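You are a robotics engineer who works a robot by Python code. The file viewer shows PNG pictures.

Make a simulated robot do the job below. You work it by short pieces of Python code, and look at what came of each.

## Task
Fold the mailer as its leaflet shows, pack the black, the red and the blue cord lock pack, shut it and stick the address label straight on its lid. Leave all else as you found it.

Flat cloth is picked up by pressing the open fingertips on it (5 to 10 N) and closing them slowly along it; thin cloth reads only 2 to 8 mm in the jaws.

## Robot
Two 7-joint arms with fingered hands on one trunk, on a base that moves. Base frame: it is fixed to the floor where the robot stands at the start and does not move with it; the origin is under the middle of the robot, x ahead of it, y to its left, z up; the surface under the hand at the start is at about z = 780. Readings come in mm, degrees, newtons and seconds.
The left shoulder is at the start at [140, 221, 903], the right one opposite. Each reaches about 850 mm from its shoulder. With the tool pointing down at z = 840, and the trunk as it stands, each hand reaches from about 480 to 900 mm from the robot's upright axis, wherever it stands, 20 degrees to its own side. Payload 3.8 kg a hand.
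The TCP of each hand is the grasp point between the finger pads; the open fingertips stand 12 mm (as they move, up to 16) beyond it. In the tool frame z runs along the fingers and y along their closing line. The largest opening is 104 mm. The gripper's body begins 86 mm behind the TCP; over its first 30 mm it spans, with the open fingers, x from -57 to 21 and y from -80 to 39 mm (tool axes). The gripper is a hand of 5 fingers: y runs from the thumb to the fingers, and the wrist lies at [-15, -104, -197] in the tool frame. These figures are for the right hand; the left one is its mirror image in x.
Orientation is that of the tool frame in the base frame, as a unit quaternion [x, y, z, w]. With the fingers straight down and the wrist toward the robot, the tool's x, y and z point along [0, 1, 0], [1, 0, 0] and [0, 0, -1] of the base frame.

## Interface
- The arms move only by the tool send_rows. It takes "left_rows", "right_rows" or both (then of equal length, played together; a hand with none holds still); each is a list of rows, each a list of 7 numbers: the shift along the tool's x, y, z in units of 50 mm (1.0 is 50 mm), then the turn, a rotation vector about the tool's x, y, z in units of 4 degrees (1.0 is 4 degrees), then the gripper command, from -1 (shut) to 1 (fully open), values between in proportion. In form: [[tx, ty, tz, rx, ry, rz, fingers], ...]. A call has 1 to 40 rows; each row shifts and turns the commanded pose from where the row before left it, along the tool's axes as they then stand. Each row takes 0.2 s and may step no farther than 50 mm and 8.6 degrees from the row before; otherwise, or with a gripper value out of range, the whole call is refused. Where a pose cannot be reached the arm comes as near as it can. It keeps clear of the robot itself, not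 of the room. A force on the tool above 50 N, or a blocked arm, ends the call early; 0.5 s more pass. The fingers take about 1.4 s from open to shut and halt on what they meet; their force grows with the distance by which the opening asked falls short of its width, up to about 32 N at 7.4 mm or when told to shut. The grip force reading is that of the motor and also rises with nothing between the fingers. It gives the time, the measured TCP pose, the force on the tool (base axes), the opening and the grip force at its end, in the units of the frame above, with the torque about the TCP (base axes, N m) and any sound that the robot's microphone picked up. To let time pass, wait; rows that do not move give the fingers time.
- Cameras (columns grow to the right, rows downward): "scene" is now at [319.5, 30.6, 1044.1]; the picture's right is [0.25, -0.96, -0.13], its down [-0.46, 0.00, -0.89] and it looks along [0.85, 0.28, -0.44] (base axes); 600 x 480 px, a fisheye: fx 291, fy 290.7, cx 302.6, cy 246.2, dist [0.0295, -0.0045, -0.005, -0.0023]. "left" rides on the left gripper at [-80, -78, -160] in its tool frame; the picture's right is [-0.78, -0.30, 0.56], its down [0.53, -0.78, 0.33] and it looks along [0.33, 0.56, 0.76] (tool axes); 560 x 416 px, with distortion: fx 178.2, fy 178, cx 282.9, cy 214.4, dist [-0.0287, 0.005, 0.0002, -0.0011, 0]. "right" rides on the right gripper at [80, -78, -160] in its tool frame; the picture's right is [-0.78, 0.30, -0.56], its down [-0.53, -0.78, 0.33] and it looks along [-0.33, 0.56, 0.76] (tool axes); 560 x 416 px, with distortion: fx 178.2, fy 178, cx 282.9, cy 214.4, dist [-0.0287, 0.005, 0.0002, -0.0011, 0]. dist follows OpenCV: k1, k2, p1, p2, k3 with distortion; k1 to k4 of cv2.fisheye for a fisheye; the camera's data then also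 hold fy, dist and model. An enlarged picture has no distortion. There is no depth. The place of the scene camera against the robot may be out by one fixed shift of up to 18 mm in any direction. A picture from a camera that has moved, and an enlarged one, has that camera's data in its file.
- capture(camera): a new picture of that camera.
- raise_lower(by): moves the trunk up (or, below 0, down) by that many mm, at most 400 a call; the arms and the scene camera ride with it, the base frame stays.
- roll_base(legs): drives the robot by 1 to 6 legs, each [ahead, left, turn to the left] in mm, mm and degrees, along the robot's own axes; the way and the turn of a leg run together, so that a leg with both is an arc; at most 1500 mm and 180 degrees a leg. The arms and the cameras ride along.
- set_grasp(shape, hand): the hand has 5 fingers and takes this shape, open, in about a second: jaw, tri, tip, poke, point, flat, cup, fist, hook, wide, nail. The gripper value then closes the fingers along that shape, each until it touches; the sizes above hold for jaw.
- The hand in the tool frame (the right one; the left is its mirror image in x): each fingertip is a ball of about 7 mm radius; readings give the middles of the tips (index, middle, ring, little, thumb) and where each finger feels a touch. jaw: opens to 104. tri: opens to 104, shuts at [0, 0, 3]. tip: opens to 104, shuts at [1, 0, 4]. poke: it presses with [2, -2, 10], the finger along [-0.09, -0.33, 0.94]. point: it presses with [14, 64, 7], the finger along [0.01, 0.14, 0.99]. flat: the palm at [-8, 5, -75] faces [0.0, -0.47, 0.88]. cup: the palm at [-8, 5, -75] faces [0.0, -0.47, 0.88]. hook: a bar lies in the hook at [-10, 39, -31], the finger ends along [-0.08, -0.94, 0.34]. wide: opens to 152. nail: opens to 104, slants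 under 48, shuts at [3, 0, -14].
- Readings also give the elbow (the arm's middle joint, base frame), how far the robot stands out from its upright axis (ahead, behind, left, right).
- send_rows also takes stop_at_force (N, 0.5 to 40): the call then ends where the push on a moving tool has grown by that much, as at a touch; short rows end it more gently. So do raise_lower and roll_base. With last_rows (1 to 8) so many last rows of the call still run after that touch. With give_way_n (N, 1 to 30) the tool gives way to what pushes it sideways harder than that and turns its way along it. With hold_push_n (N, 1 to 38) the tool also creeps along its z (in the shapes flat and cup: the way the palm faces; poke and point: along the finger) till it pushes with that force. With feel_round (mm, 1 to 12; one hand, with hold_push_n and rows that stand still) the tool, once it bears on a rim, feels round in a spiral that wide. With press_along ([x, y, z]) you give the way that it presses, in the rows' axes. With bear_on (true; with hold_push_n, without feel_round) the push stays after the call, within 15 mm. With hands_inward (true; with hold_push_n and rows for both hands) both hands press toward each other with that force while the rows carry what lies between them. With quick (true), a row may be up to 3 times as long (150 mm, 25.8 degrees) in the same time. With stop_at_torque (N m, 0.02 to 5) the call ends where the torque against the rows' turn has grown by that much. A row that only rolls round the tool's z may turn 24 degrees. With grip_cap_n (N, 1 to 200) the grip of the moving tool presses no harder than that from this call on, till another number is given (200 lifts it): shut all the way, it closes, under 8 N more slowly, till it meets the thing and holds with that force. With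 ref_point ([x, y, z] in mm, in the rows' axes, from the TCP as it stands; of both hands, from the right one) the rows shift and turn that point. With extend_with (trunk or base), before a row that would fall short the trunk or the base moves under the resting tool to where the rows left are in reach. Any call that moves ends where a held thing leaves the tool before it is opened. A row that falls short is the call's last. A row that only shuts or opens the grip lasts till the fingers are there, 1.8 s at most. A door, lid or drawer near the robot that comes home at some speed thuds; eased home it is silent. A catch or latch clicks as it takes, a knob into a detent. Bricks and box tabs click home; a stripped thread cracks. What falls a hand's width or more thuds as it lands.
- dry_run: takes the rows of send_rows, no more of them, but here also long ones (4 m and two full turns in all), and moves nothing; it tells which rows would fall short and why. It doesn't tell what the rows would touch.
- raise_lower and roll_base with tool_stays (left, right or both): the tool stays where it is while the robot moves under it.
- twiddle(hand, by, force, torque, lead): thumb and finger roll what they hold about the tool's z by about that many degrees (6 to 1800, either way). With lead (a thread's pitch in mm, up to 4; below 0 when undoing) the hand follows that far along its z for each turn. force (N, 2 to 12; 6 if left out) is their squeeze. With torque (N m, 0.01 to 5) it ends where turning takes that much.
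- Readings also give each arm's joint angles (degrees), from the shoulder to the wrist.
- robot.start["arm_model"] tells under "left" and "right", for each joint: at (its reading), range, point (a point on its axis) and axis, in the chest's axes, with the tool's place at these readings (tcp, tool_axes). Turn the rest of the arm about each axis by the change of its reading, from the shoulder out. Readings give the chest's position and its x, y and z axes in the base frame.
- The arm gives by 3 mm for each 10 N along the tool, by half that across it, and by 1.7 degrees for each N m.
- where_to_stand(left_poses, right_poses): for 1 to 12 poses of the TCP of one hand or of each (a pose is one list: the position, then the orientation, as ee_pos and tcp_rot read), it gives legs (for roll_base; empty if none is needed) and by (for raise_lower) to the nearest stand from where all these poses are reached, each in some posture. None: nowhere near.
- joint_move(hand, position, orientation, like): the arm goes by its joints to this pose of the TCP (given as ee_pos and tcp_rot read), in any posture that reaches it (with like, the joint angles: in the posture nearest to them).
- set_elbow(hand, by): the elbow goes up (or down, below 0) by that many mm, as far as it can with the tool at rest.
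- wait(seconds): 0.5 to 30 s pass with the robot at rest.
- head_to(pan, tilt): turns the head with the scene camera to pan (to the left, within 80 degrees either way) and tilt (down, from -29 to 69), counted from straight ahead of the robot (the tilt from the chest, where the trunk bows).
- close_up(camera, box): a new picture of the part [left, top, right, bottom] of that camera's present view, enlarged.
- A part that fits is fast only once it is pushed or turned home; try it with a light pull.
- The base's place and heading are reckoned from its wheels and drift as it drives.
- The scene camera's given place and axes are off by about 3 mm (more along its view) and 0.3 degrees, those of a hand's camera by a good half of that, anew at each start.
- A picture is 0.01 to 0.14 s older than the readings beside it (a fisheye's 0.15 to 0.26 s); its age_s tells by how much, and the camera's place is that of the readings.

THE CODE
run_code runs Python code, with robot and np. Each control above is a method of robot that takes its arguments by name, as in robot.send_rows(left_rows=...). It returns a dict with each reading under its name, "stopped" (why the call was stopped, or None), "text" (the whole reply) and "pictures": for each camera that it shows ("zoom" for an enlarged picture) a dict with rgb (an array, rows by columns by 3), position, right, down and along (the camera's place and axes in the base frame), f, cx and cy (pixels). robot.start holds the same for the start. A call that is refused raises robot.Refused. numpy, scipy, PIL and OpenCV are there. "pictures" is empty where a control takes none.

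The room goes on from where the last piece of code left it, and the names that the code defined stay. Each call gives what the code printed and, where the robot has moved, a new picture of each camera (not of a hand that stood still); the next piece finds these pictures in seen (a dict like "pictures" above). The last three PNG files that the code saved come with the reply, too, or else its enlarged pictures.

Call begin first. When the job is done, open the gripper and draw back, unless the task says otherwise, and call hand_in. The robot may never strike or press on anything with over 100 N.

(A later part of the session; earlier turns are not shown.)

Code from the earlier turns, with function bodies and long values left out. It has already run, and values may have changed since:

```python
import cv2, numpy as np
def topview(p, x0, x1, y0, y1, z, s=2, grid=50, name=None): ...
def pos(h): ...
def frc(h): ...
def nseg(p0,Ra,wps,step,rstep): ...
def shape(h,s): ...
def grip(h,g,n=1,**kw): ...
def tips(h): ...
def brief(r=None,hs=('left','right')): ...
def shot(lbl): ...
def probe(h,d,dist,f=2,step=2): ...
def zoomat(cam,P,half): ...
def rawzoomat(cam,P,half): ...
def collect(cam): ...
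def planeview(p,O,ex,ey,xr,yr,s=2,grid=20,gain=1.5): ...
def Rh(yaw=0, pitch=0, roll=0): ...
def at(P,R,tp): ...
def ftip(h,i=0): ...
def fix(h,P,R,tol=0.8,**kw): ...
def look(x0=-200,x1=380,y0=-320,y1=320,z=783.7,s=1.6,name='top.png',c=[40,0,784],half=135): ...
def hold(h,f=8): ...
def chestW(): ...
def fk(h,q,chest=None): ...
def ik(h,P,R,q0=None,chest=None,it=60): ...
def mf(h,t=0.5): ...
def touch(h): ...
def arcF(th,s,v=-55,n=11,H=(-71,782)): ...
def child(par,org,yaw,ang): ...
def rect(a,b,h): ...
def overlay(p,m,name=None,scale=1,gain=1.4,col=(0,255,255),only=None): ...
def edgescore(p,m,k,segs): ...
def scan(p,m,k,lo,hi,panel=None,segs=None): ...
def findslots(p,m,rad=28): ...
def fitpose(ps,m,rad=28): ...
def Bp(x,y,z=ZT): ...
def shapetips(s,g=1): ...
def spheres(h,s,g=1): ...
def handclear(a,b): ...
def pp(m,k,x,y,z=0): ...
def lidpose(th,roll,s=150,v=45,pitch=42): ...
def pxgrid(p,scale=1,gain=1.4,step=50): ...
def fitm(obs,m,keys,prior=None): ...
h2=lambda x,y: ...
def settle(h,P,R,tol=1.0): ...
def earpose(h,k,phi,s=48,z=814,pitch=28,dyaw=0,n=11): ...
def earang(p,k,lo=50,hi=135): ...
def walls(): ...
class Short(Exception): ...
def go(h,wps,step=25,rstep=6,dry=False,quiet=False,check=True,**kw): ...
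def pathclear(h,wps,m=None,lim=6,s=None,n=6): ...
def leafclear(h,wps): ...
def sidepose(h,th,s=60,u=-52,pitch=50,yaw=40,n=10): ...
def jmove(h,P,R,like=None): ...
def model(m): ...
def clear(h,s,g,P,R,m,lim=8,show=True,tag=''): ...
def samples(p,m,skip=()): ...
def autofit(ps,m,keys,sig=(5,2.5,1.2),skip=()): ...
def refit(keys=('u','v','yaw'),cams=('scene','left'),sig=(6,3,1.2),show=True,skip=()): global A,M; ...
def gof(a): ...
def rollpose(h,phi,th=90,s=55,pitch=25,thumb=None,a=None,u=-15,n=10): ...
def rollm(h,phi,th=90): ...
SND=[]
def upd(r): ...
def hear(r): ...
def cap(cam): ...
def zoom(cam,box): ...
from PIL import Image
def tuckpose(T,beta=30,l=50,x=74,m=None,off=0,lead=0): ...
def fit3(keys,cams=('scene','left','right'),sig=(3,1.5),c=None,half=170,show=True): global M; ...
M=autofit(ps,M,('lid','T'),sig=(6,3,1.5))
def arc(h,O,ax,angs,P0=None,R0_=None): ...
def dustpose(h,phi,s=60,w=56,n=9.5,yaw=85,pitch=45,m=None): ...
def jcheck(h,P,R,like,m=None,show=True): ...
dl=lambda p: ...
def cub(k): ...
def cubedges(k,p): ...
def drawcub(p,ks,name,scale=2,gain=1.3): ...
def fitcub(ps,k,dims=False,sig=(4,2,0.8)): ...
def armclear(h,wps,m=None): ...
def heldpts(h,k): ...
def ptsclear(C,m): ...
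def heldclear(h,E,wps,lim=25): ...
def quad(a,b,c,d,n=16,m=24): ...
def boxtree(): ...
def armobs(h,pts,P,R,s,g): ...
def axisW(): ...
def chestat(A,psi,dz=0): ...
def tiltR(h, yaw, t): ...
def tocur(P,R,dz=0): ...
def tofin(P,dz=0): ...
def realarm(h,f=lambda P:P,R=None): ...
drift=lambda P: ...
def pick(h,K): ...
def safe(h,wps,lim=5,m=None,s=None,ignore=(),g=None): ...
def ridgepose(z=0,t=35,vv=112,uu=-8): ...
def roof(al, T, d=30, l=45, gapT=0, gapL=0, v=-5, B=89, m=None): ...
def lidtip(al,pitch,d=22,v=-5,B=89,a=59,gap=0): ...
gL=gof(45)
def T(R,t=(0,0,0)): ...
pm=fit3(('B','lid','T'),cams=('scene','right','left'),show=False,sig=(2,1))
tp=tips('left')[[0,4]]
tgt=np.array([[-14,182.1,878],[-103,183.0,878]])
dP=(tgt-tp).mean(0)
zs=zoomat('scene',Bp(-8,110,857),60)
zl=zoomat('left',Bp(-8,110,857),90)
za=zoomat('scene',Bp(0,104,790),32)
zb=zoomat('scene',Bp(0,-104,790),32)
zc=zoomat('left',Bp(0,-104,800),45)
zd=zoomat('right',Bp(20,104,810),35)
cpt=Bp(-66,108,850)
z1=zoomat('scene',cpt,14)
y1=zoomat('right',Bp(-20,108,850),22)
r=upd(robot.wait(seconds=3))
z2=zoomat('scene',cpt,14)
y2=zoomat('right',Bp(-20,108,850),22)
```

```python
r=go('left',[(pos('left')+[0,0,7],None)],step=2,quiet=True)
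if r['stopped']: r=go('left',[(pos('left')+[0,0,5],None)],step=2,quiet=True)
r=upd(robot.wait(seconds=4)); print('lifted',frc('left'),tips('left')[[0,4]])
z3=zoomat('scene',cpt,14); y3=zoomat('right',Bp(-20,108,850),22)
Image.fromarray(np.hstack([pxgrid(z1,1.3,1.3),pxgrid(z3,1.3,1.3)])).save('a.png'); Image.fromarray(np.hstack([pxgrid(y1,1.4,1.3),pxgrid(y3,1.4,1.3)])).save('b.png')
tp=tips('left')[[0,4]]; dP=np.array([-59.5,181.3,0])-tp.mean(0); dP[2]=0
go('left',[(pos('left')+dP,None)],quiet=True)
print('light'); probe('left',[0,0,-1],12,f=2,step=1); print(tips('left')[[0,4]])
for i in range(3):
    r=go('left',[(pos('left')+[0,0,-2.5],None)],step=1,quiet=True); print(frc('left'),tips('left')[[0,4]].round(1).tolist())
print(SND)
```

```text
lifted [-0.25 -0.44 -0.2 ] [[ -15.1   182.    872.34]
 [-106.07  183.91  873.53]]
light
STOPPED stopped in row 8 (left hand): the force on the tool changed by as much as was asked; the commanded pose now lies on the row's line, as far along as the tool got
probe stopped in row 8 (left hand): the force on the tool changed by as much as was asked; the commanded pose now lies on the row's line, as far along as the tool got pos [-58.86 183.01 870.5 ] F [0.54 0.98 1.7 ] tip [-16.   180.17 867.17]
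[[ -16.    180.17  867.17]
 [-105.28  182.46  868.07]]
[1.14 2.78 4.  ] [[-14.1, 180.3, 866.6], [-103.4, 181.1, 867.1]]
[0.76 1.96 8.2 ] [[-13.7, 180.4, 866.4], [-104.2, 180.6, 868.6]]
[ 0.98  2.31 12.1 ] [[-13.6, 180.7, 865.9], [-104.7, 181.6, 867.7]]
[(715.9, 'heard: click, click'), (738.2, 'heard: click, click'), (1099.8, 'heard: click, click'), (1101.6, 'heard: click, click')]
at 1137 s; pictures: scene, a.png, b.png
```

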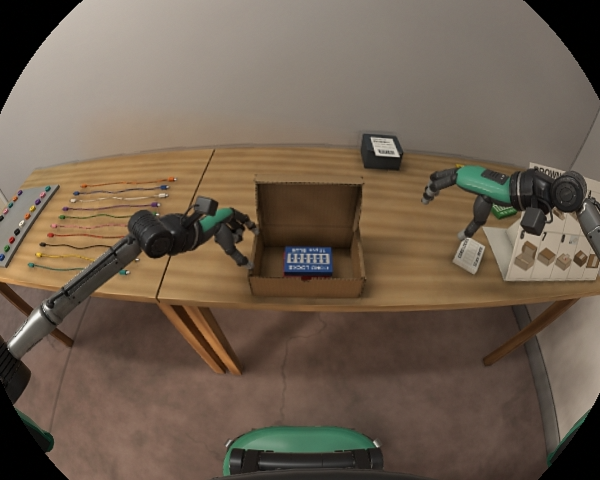

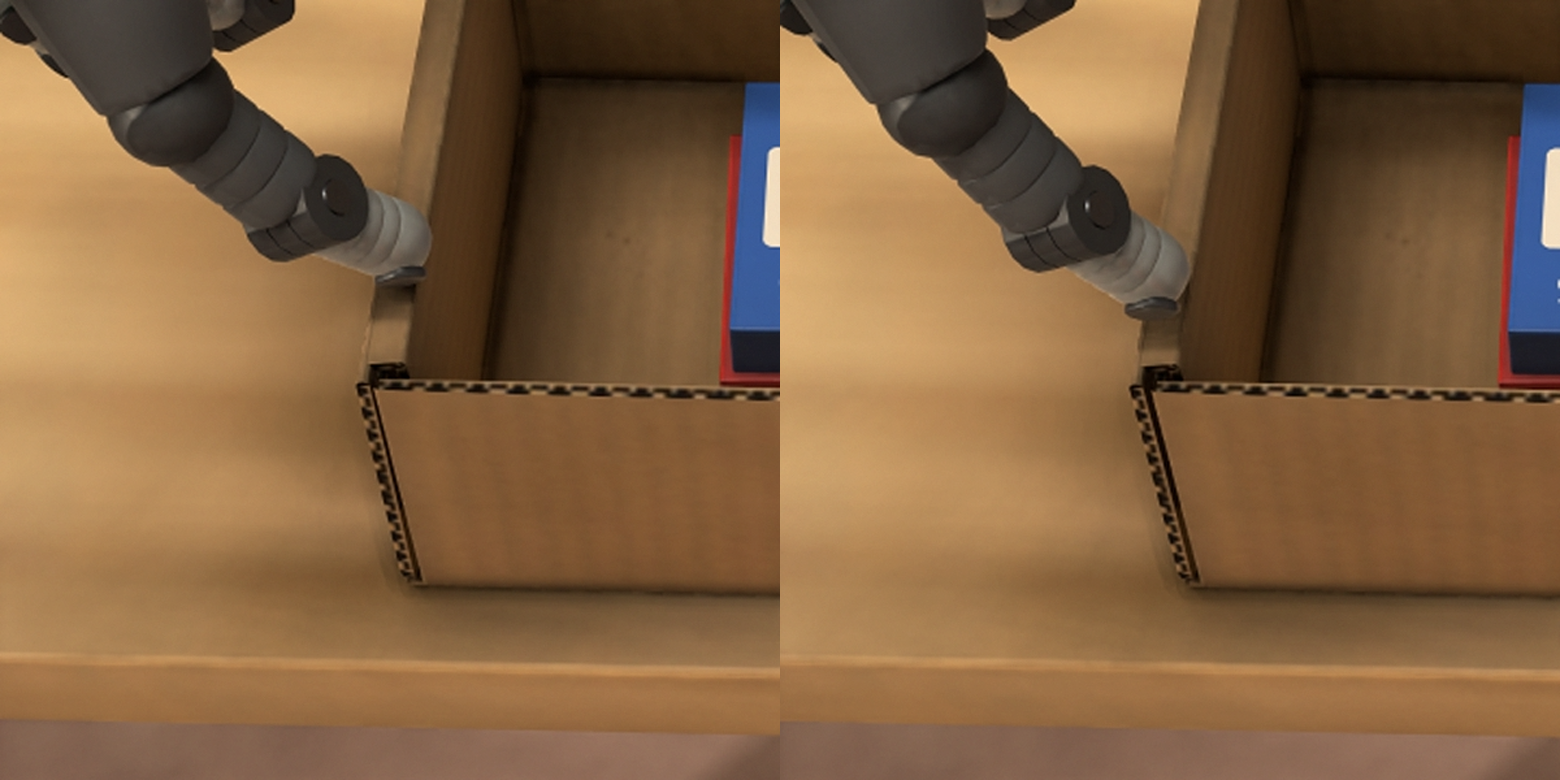

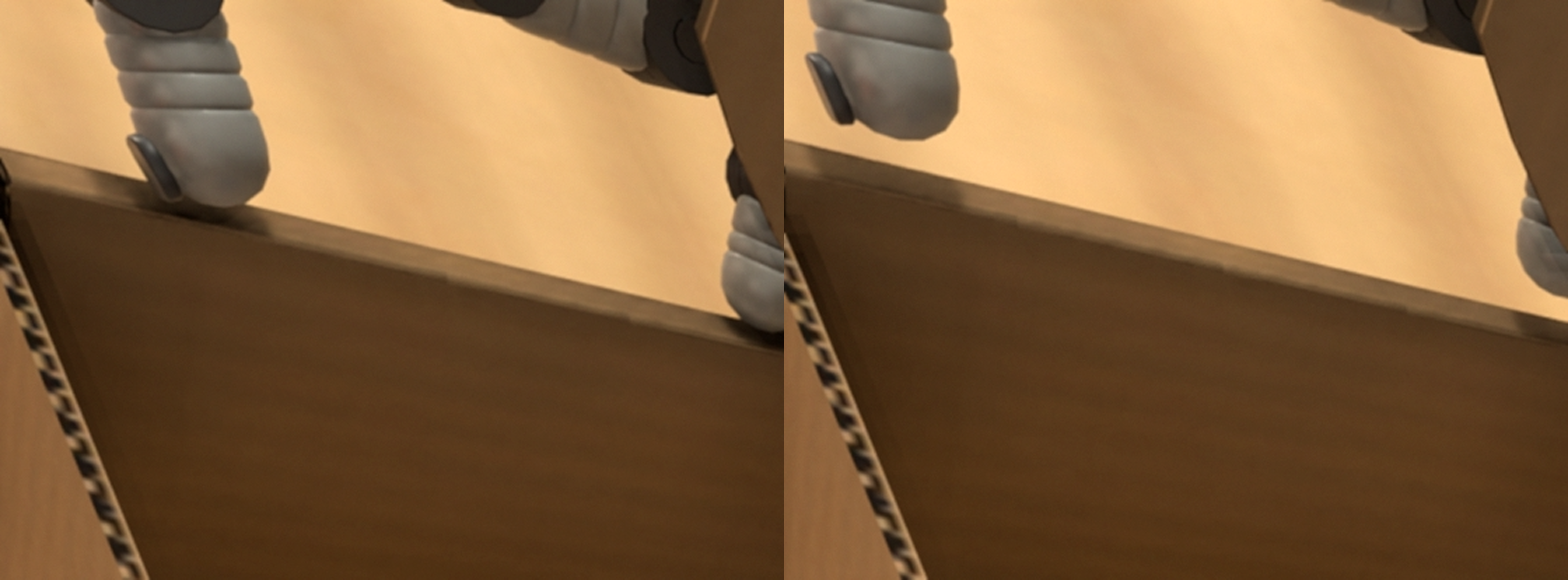

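```python
M.update(v=70.6)
shape('right','tip')
Rr=tiltR('right',M['yaw'],-25); Pr_=Bp(-4,-111,880)-Rr[:,2]*3.3
wps=[(Pr_+[0,-70,40],Rr,gL),(Pr_+[0,-15,6],Rr),(Pr_,Rr)]
safe('right',wps,lim=2); r=go('right',wps,step=15); settle('right',Pr_,Rr); realarm('right')
zs=zoomat('scene',Bp(-8,-110,857),60); zr=zoomat('right',Bp(-8,-110,857),90)
overlay(zr,M,'b.png',2)
print(tips('right')[[0,4]],frc('left'),tips('left')[[0,4]])
im=np.hstack([topview(p_,-140,30,-80,-10,858.5,5,10) for p_ in (zs,zr)]); Image.fromarray(im).save('c.png')
```

```text
clear right {'DR': (2, 'idxT-', np.float64(3.0))} hands (203, 'cam', 'cam')
right pos [-54.77 -41.98 885.  ] F [ 0.88  0.76 -0.1 ] w 73.9 gf 0.2 tip
   left_touch : [[4.6, 48.5, 9.8], None, None, None, [5.3, -49.9, 10.9]]
   right joints allow a turn about the tool's z of : [130.0, -190.0]
   err [ 2.4  -0.25  2.01] 0.2 deg
   [-58. -44. 881.] elbow [-431. -316.  980.] {'leaf': 311, 'box': 9, 'disp': 357, 'wall': 465, 'z': 135} [24.2, 37.2, -28.5, 111.4, 36.2, -63.7, 47.4]
[[ -12.71  -42.71  877.84]
 [-104.31  -42.3   877.71]] [ 2.62  1.55 12.8 ] [[ -14.57  179.86  866.45]
 [-105.86  180.99  868.36]]
at 1143 s; pictures: scene, right, b.png, c.png
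```

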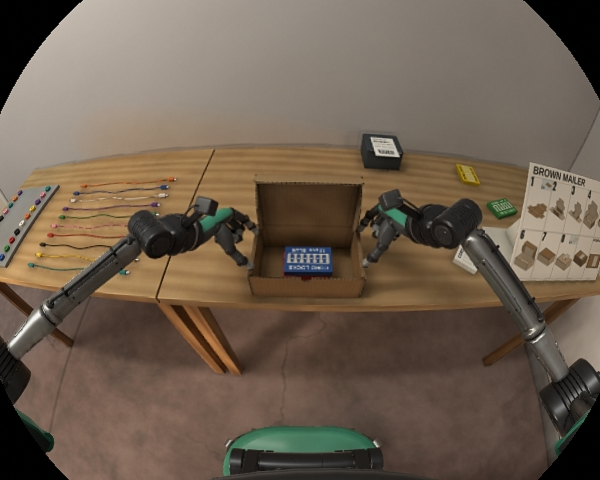

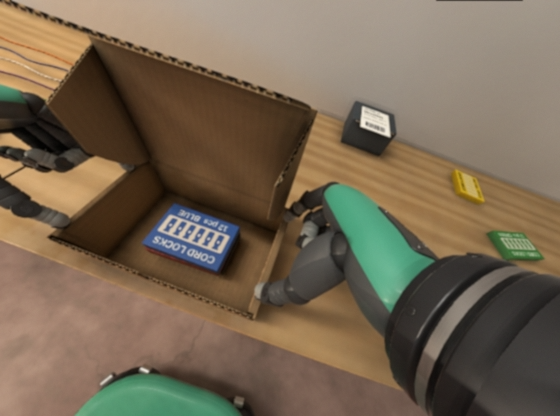

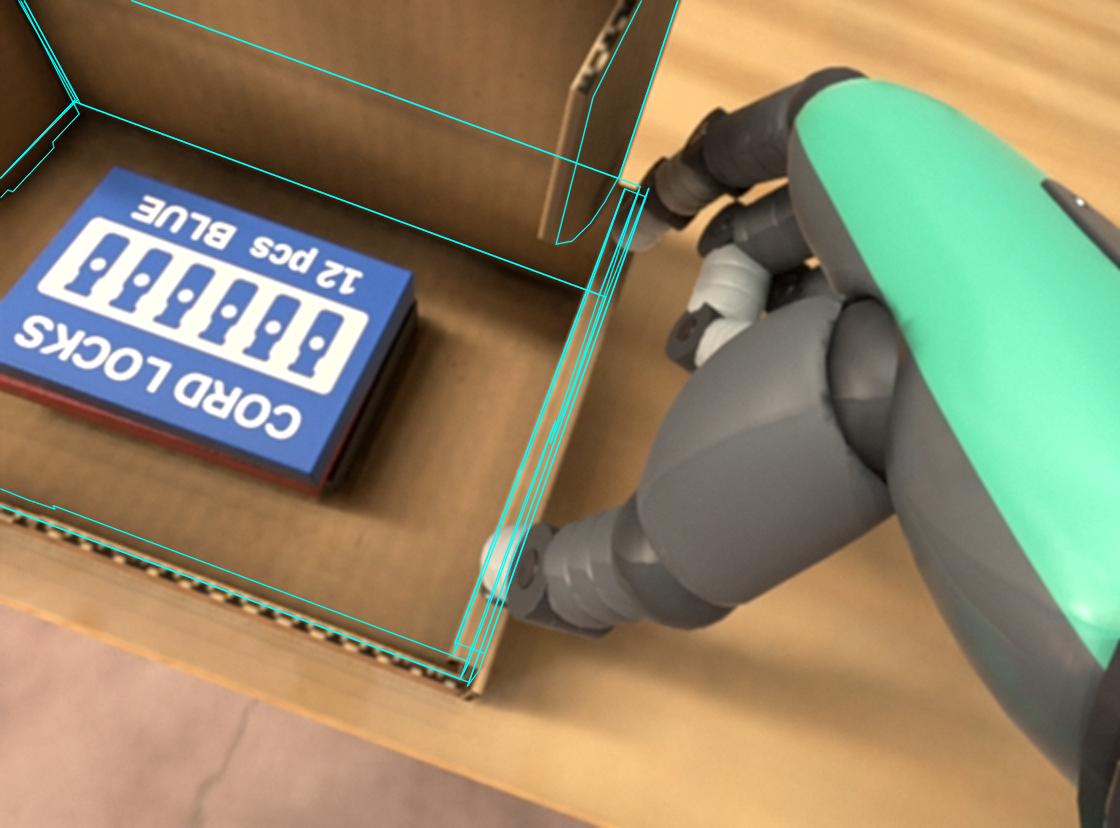

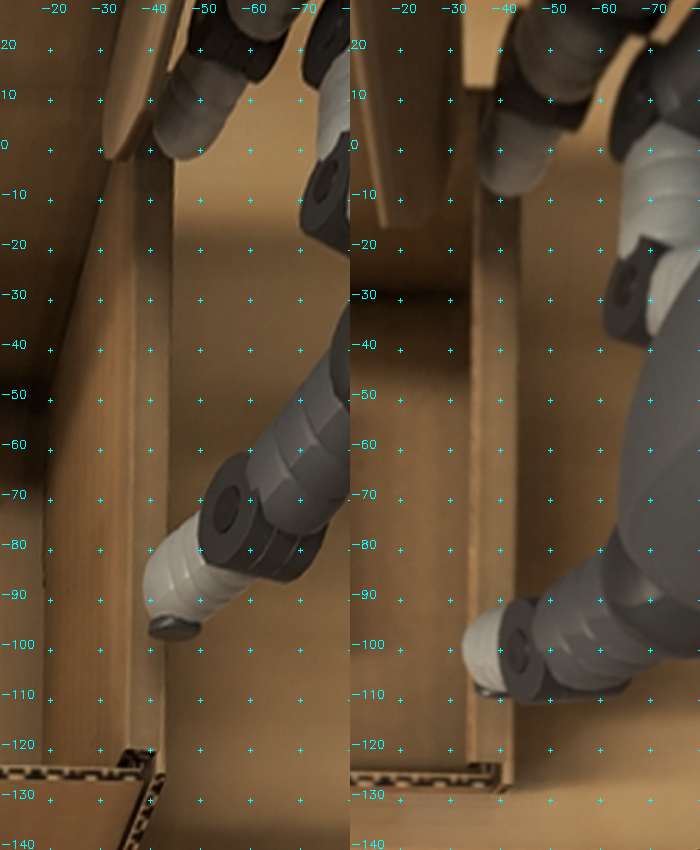

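```python
M.update(yaw=-1.1,u=-53.5)
tp=tips('right')[[0,4]]; dP=np.array([-62,-39.4,0])-tp.mean(0); dP[2]=-4
go('right',[(pos('right')+dP,None)],quiet=True); print(tips('right')[[0,4]])
probe('right',[0,0,-1],14,f=2,step=1); print(tips('right')[[0,4]])
for i in range(5):
    r=go('right',[(pos('right')+[0,0,-2.2],None)],step=1,quiet=True); print(frc('right'),tips('right')[[0,4]].round(1).tolist())
    if frc('right')[2]>13: break
r=upd(robot.wait(seconds=20)); print(frc('right'),tips('right')[[0,4]].round(1).tolist(),frc('left'),tips('left')[[0,4]].round(1).tolist())
print(SND)
```

```text
[[ -15.68  -38.03  875.64]
 [-107.29  -37.62  875.51]]
STOPPED stopped in row 11 (right hand): the force on the tool changed by as much as was asked; the commanded pose now lies on the row's line, as far along as the tool got
probe stopped in row 11 (right hand): the force on the tool changed by as much as was asked; the commanded pose now lies on the row's line, as far along as the tool got pos [-59.86 -39.87 872.  ] F [-0.32 -0.    1.7 ] tip [-14.93 -38.59 868.37]
[[ -14.93  -38.59  868.37]
 [-106.53  -38.21  868.38]]
[ 0.89 -0.82  4.4 ] [[-16.8, -37.6, 866.1], [-107.6, -36.9, 866.8]]
[ 1.3  -1.17  8.5 ] [[-16.7, -37.4, 865.8], [-107.5, -36.8, 866.7]]
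[-1.23 -2.75 15.4 ] [[-22.9, -38.4, 866.6], [-100.0, -36.0, 868.9]]
[ 0.25 -2.09  5.9 ] [[-17.4, -38.8, 861.7], [-108.5, -37.6, 864.2]] [-0.6   0.73  0.7 ] [[-13.1, 180.3, 865.7], [-103.6, 181.8, 866.3]]
[(715.9, 'heard: click, click'), (738.2, 'heard: click, click'), (1099.8, 'heard: click, click'), (1101.6, 'heard: click, click')]
at 1169 s; pictures: scene, right
```

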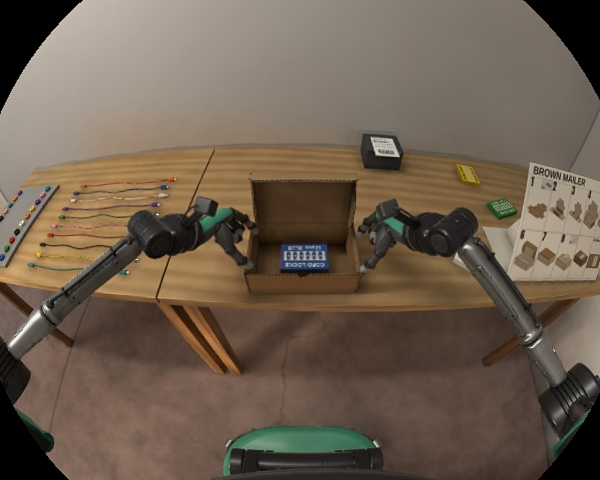

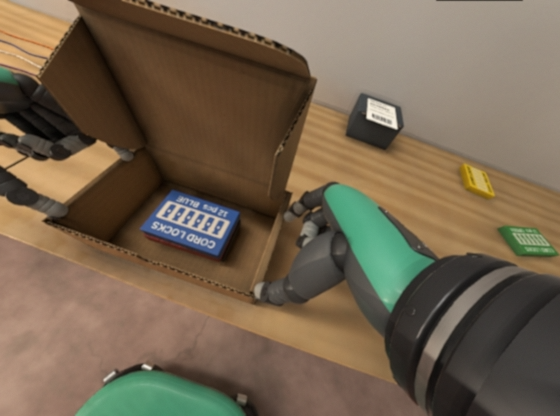

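```python
zs=zoomat('scene',Bp(0,0,840),85); Image.fromarray(pxgrid(zs,2,1.1)).save('c.png')
for h in ('right','left'):
    r=go(h,[(pos(h)+[0,0,12],None)],step=3,quiet=True)
    if r['stopped']: go(h,[(pos(h)+[0,0,8],None)],step=3,quiet=True)
    print(h,frc(h),tips(h)[[0,4]].round(1).tolist())
r=go('right',[(pos('right')+[0,-25,12],None),(pos('right')+[-10,-100,70],Rh(20,5))],quiet=True)
M.update(v=78,u=-51)
pm=fit3(('u','v','yaw','lid'),cams=('scene','right','left'),show=False,sig=(3,1.5)); overlay(pm[0],M,'a.png',2)
zs=zoomat('scene',Bp(-8,110,857),60); zl=zoomat('left',Bp(-8,110,857),90)
im=np.hstack([topview(p_,-140,30,150,220,858.5,5,10) for p_ in (zs,zl)]); Image.fromarray(im).save('b.png')
```

```text
right [-0.54 -0.35  0.1 ] [[-16.8, -37.2, 871.1], [-108.0, -35.4, 873.2]]
left [-0.28 -0.22 -0.3 ] [[-11.2, 180.0, 878.3], [-102.5, 181.7, 879.7]]
{'u': -42.4, 'v': 76.8, 'yaw': -0.2, 'lid': 1.1} score 0.050
at 1174 s; pictures: scene, right, left, c.png, a.png, b.png
```

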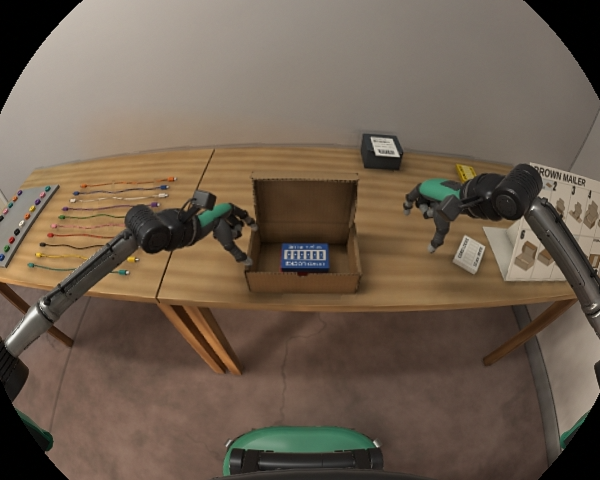

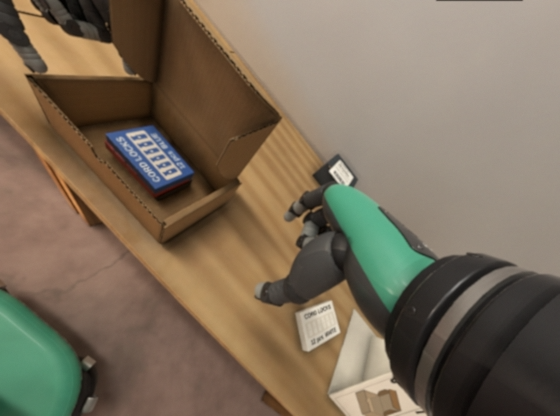

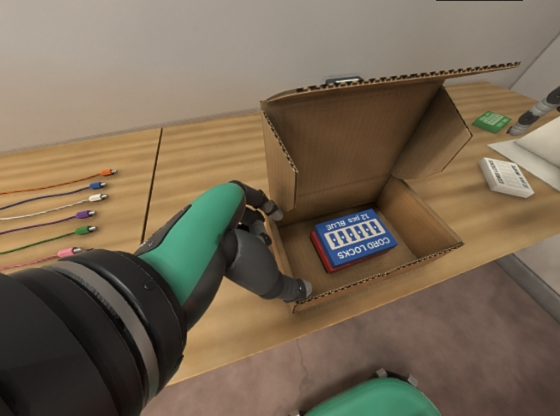

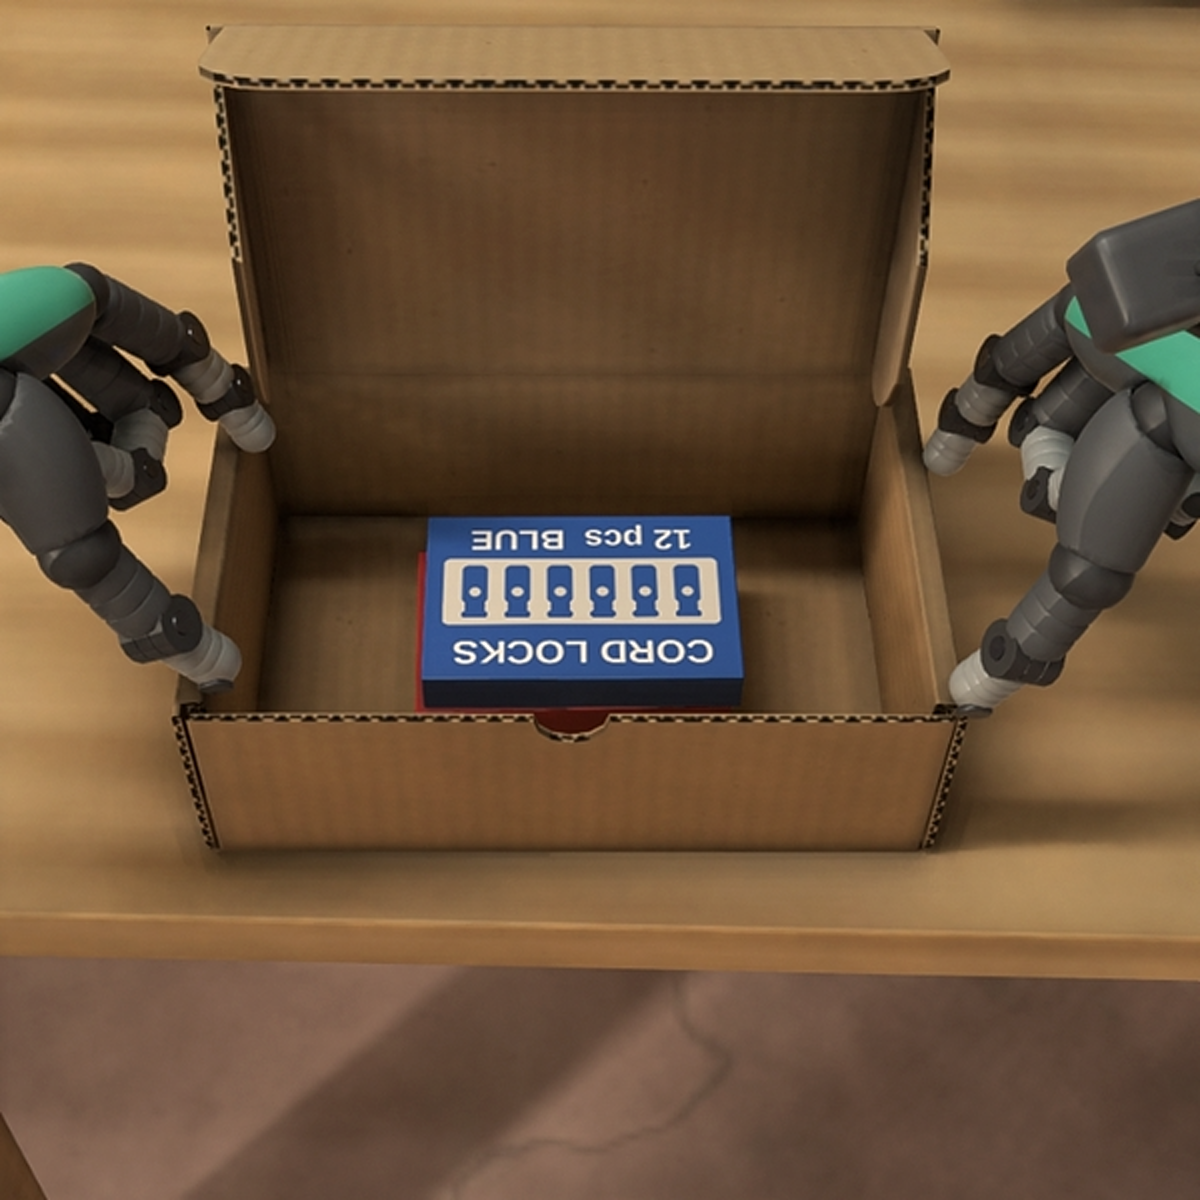

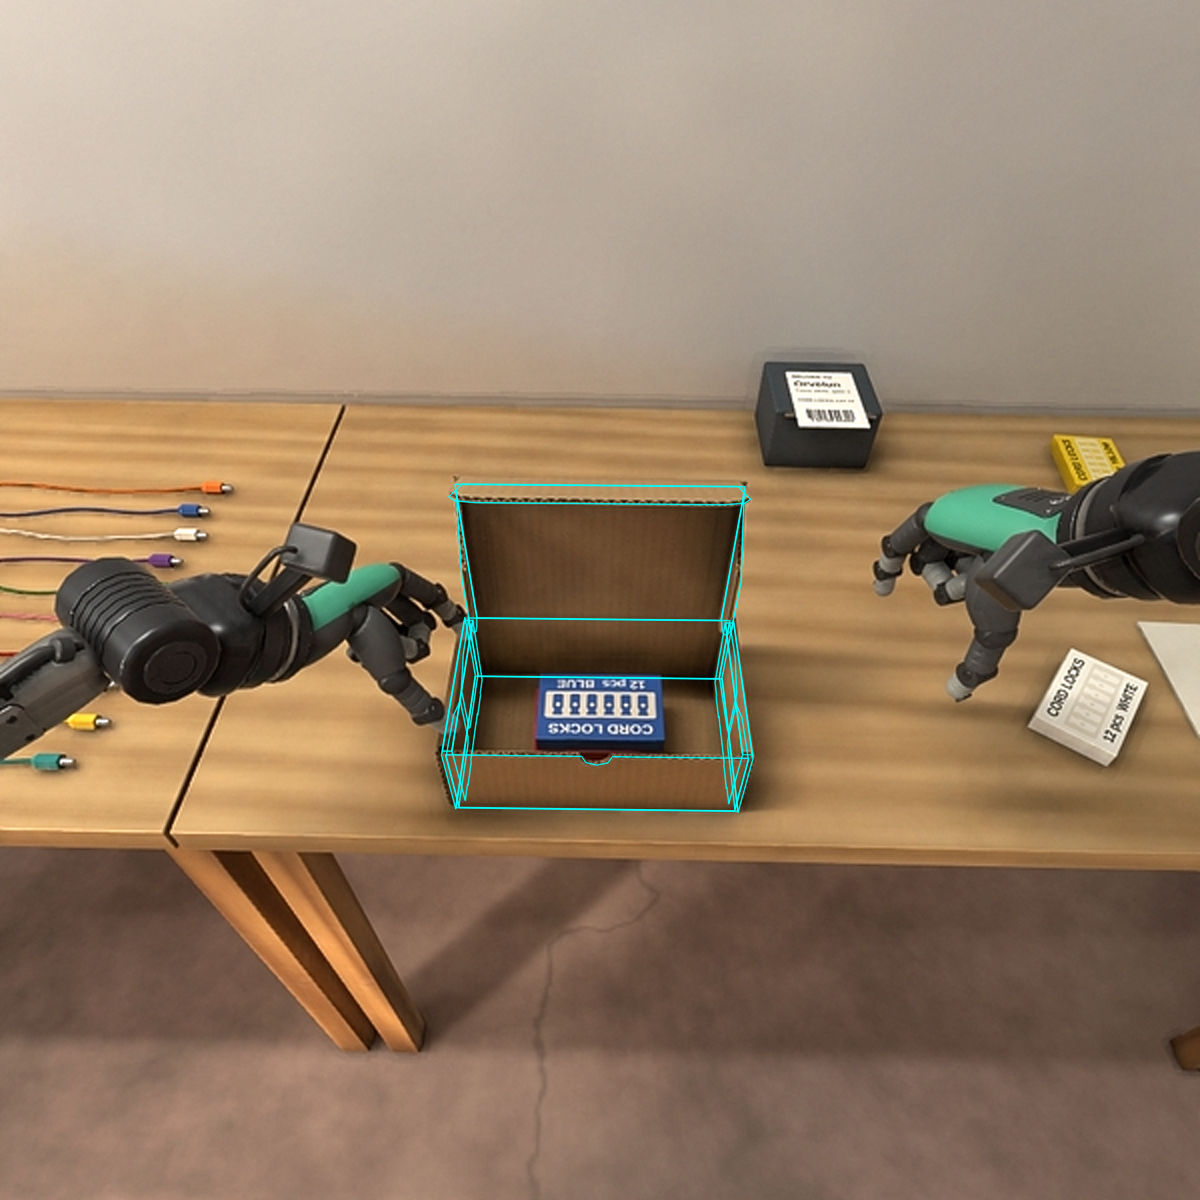

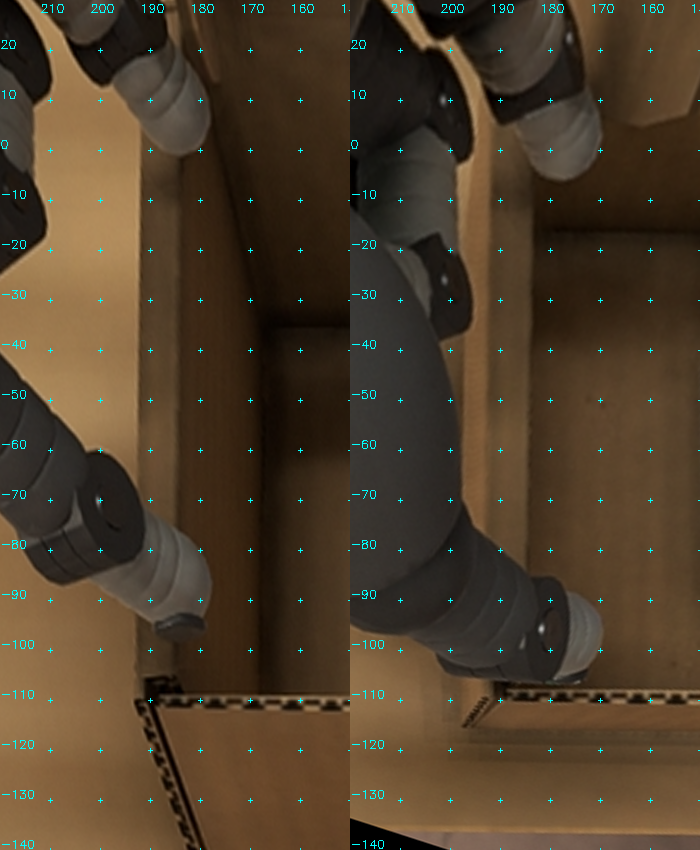

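```python
M.update(v=77.8,u=-42,yaw=-0.2,lid=1.1,B=89,T=64)
shape('right','jaw')
(P,R,g),m=lidtip(89.9,0,d=22,gap=10)
wps=[(np.array([-50,-130,1060.]),Rh(10,5),1.0),(P+[0,0,75],R),(P,R)]
safe('right',wps,lim=2); clear('right','jaw',1,P,R,M,lim=40)
r=go('right',wps[:2],step=20); settle('right',*wps[1]); r=go('right',wps[2:],step=10,stop_at_force=2); realarm('right')
pm=fit3((),cams=('scene','left','right'),half=140)
```

```text
clear right {'lid': (1, 'idxM-', np.float64(3.0)), 'T': (2, 'idxM-', np.float64(3.0))} hands (55, 'cam', 'cam')
Traceback (most recent call last):
  File "code169", line 5, in <module>
    safe('right',wps,lim=2); clear('right','jaw',1,P,R,M,lim=40)
    ~~~~^^^^^^^^^^^^^^^^^^^
  File "code150", line 9, in safe
    if bad: raise Short('too near: %s'%bad)
            ^^^^^^^^^^^^^^^^^^^^^^^^^^^^^^^
Short: too near: {'lid': (1, 'idxM-', np.float64(3.0))}
at 1175 s; pictures: scene, right, left
```

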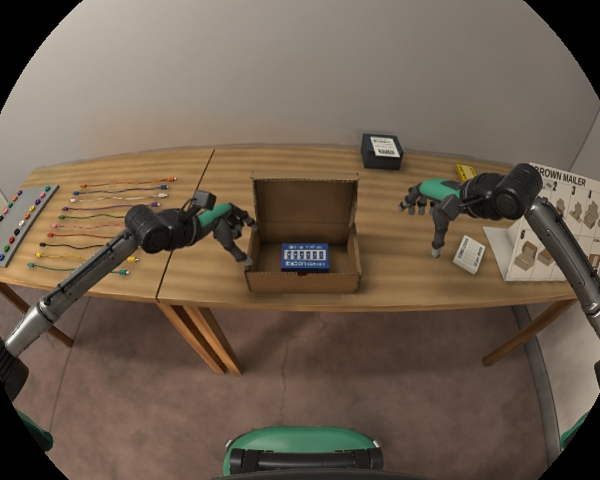

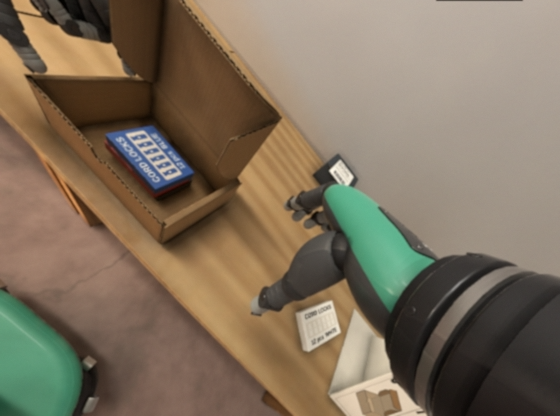

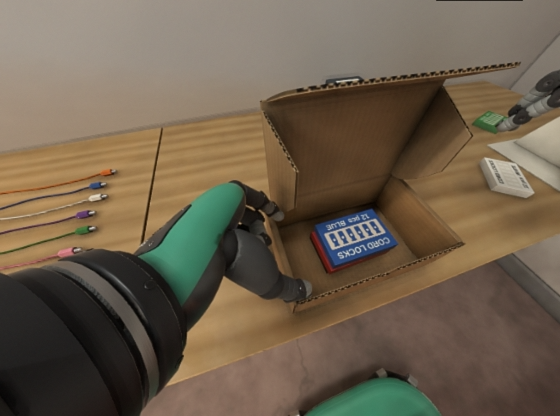

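```python
for a_ in (59,52,48):
    for pt in (0,-10,-18):
        (P,R,g),m=lidtip(89.9,pt,d=20,gap=8,a=a_); N_,C_,r_=spheres('right','jaw',g); 
        o=clear('right','jaw',g,P,R,M,show=False); 
        Cw=P+C_@R.T; k_=np.array([n[:2] in('th','pa','wr') for n in N_]); F_,PP_=model(M)
        tipE=np.linspace(pp(M,'T',-77,70),pp(M,'T',77,70),40); dth=(np.linalg.norm(Cw[k_][:,None]-tipE[None],axis=2).min(1)-r_[k_]).min()
        q,e1,e2,pts=ik('right',P,R); print(a_,pt,'lid',round(o['lid'][0]),o['lid'][1],'T',round(o['T'][0]),o['T'][1],'thumb-tuck',round(dth),q.round(),round(e1))
```

```text
59 0 lid 0 idxM- T 0 idxM- thumb-tuck 11 [ 57.  11. -49.  94.  18. -96.  49.] 0
59 -10 lid 4 idxM- T 5 idxM- thumb-tuck 9 [  63.    8.  -47.   84.   28. -100.   47.] 0
59 -18 lid 7 idxM- T 8 idxM- thumb-tuck 12 [  68.    6.  -47.   75.   34. -103.   44.] 0
52 0 lid 3 midM- T 2 thB+ thumb-tuck 3 [ 58.  11. -49.  92.  19. -95.  49.] 0
52 -10 lid 6 midM- T 2 thB- thumb-tuck 3 [ 64.   8. -47.  82.  28. -99.  46.] 0
52 -18 lid 7 midT- T 2 thM- thumb-tuck 2 [  69.    5.  -47.   72.   34. -102.   43.] 0
48 0 lid 4 midM- T -2 thB+ thumb-tuck -2 [ 58.  11. -49.  91.  19. -94.  49.] 0
48 -10 lid 7 midM- T -3 thM- thumb-tuck -2 [ 64.   8. -47.  81.  28. -99.  46.] 0
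48 -18 lid 7 midT- T -4 thM- thumb-tuck -2 [  69.    5.  -47.   71.   34. -101.   43.] 0
at 1175 s; pictures: none, as the robot has not moved
```

```python
(P,R,g),m=lidtip(89.9,-15,d=20,gap=8)
wps=[(np.array([-40,-130,1070.]),Rh(5,-5),1.0),(P+[0,0,80],R),(P,R)]
safe('right',wps,lim=3)
r=go('right',wps[:2],step=20); settle('right',*wps[1]); r=go('right',wps[2:],step=10,stop_at_force=2); realarm('right')
def seat(vv,uu,f=10):
    tp=tips('left')[[0,4]]; dP=np.array([uu,vv,873])-tp.mean(0)
    go('left',[(pos('left')+dP*[1,1,0],None),(pos('left')+dP,None)],quiet=True,step=5); print(tips('left')[[0,4]].round(1).tolist())
    dP=np.array([uu,vv,0])-tips('left')[[0,4]].mean(0); dP[2]=0
    if np.linalg.norm(dP)>0.8: go('left',[(pos('left')+dP,None)],quiet=True)
    probe('left',[0,0,-1],12,f=2,step=1); hold('left',f); print(tips('left')[[0,4]].round(1).tolist())
seat(189.2,-47)
pm=fit3((),cams=('scene','left','right'),half=120)
```

```text
clear right {'lid': (6, 'idxM-', np.float64(2.9)), 'T': (7, 'idxM-', np.float64(3.0))} hands (104, 'cam', 'cam')
right pos [ -15.12   75.61 1067.9 ] F [ 0.19  0.25 -0.4 ] w 103.8 gf 0.1 jaw
   right joints allow a turn about the tool's z of : [70.0, -100.0]
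   err [-3.11  2.92 -0.47] 0.6 deg
right pos [-12.62  71.73 990.1 ] F [-0.16  0.47  0.  ] w 103.8 gf 0.0 jaw
   left_touch : [[-6.3, 48.0, 5.7], None, None, None, None]
   right joints allow a turn about the tool's z of : [70.0, -100.0]
   err [-0.61 -0.97  1.73] 0.1 deg
   [-13.  72. 990.] elbow [-256. -195. 1115.] {'leaf': 334, 'box': 11, 'disp': 344, 'wall': 408, 'z': 270} [75.3, 14.0, -61.2, 79.4, 46.9, -95.6, 53.4]
[[-1.6, 188.6, 870.6], [-92.8, 189.7, 871.6]]
STOPPED stopped in row 8 (left hand): the force on the tool changed by as much as was asked; the commanded pose now lies on the row's line, as far along as the tool got
probe stopped in row 8 (left hand): the force on the tool changed by as much as was asked; the commanded pose now lies on the row's line, as far along as the tool got pos [-47.39 192.16 870.6 ] F [ 0.57 -0.19  0.7 ] tip [ -2.11 189.49 867.21]
left pos [-46.63 192.22 868.2 ] F [0.09 1.23 9.5 ] w 74.5 gf 0.2 tip
   left_mean force : [0.4, 1.85, 7.23]
   left_still pressing with : 10
   left_touch : [[2.2, 49.5, 10.5], None, None, None, [3.6, -51.0, 9.9]]
   right_mean force : [-0.16, -0.19, -0.04]
   left joints allow a turn about the tool's z of : [20.0, -160.0]
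[[-1.4, 189.5, 864.7], [-93.3, 189.9, 866.2]]
at 1188 s; pictures: scene, right, left, a.png, b.png, c.png
```

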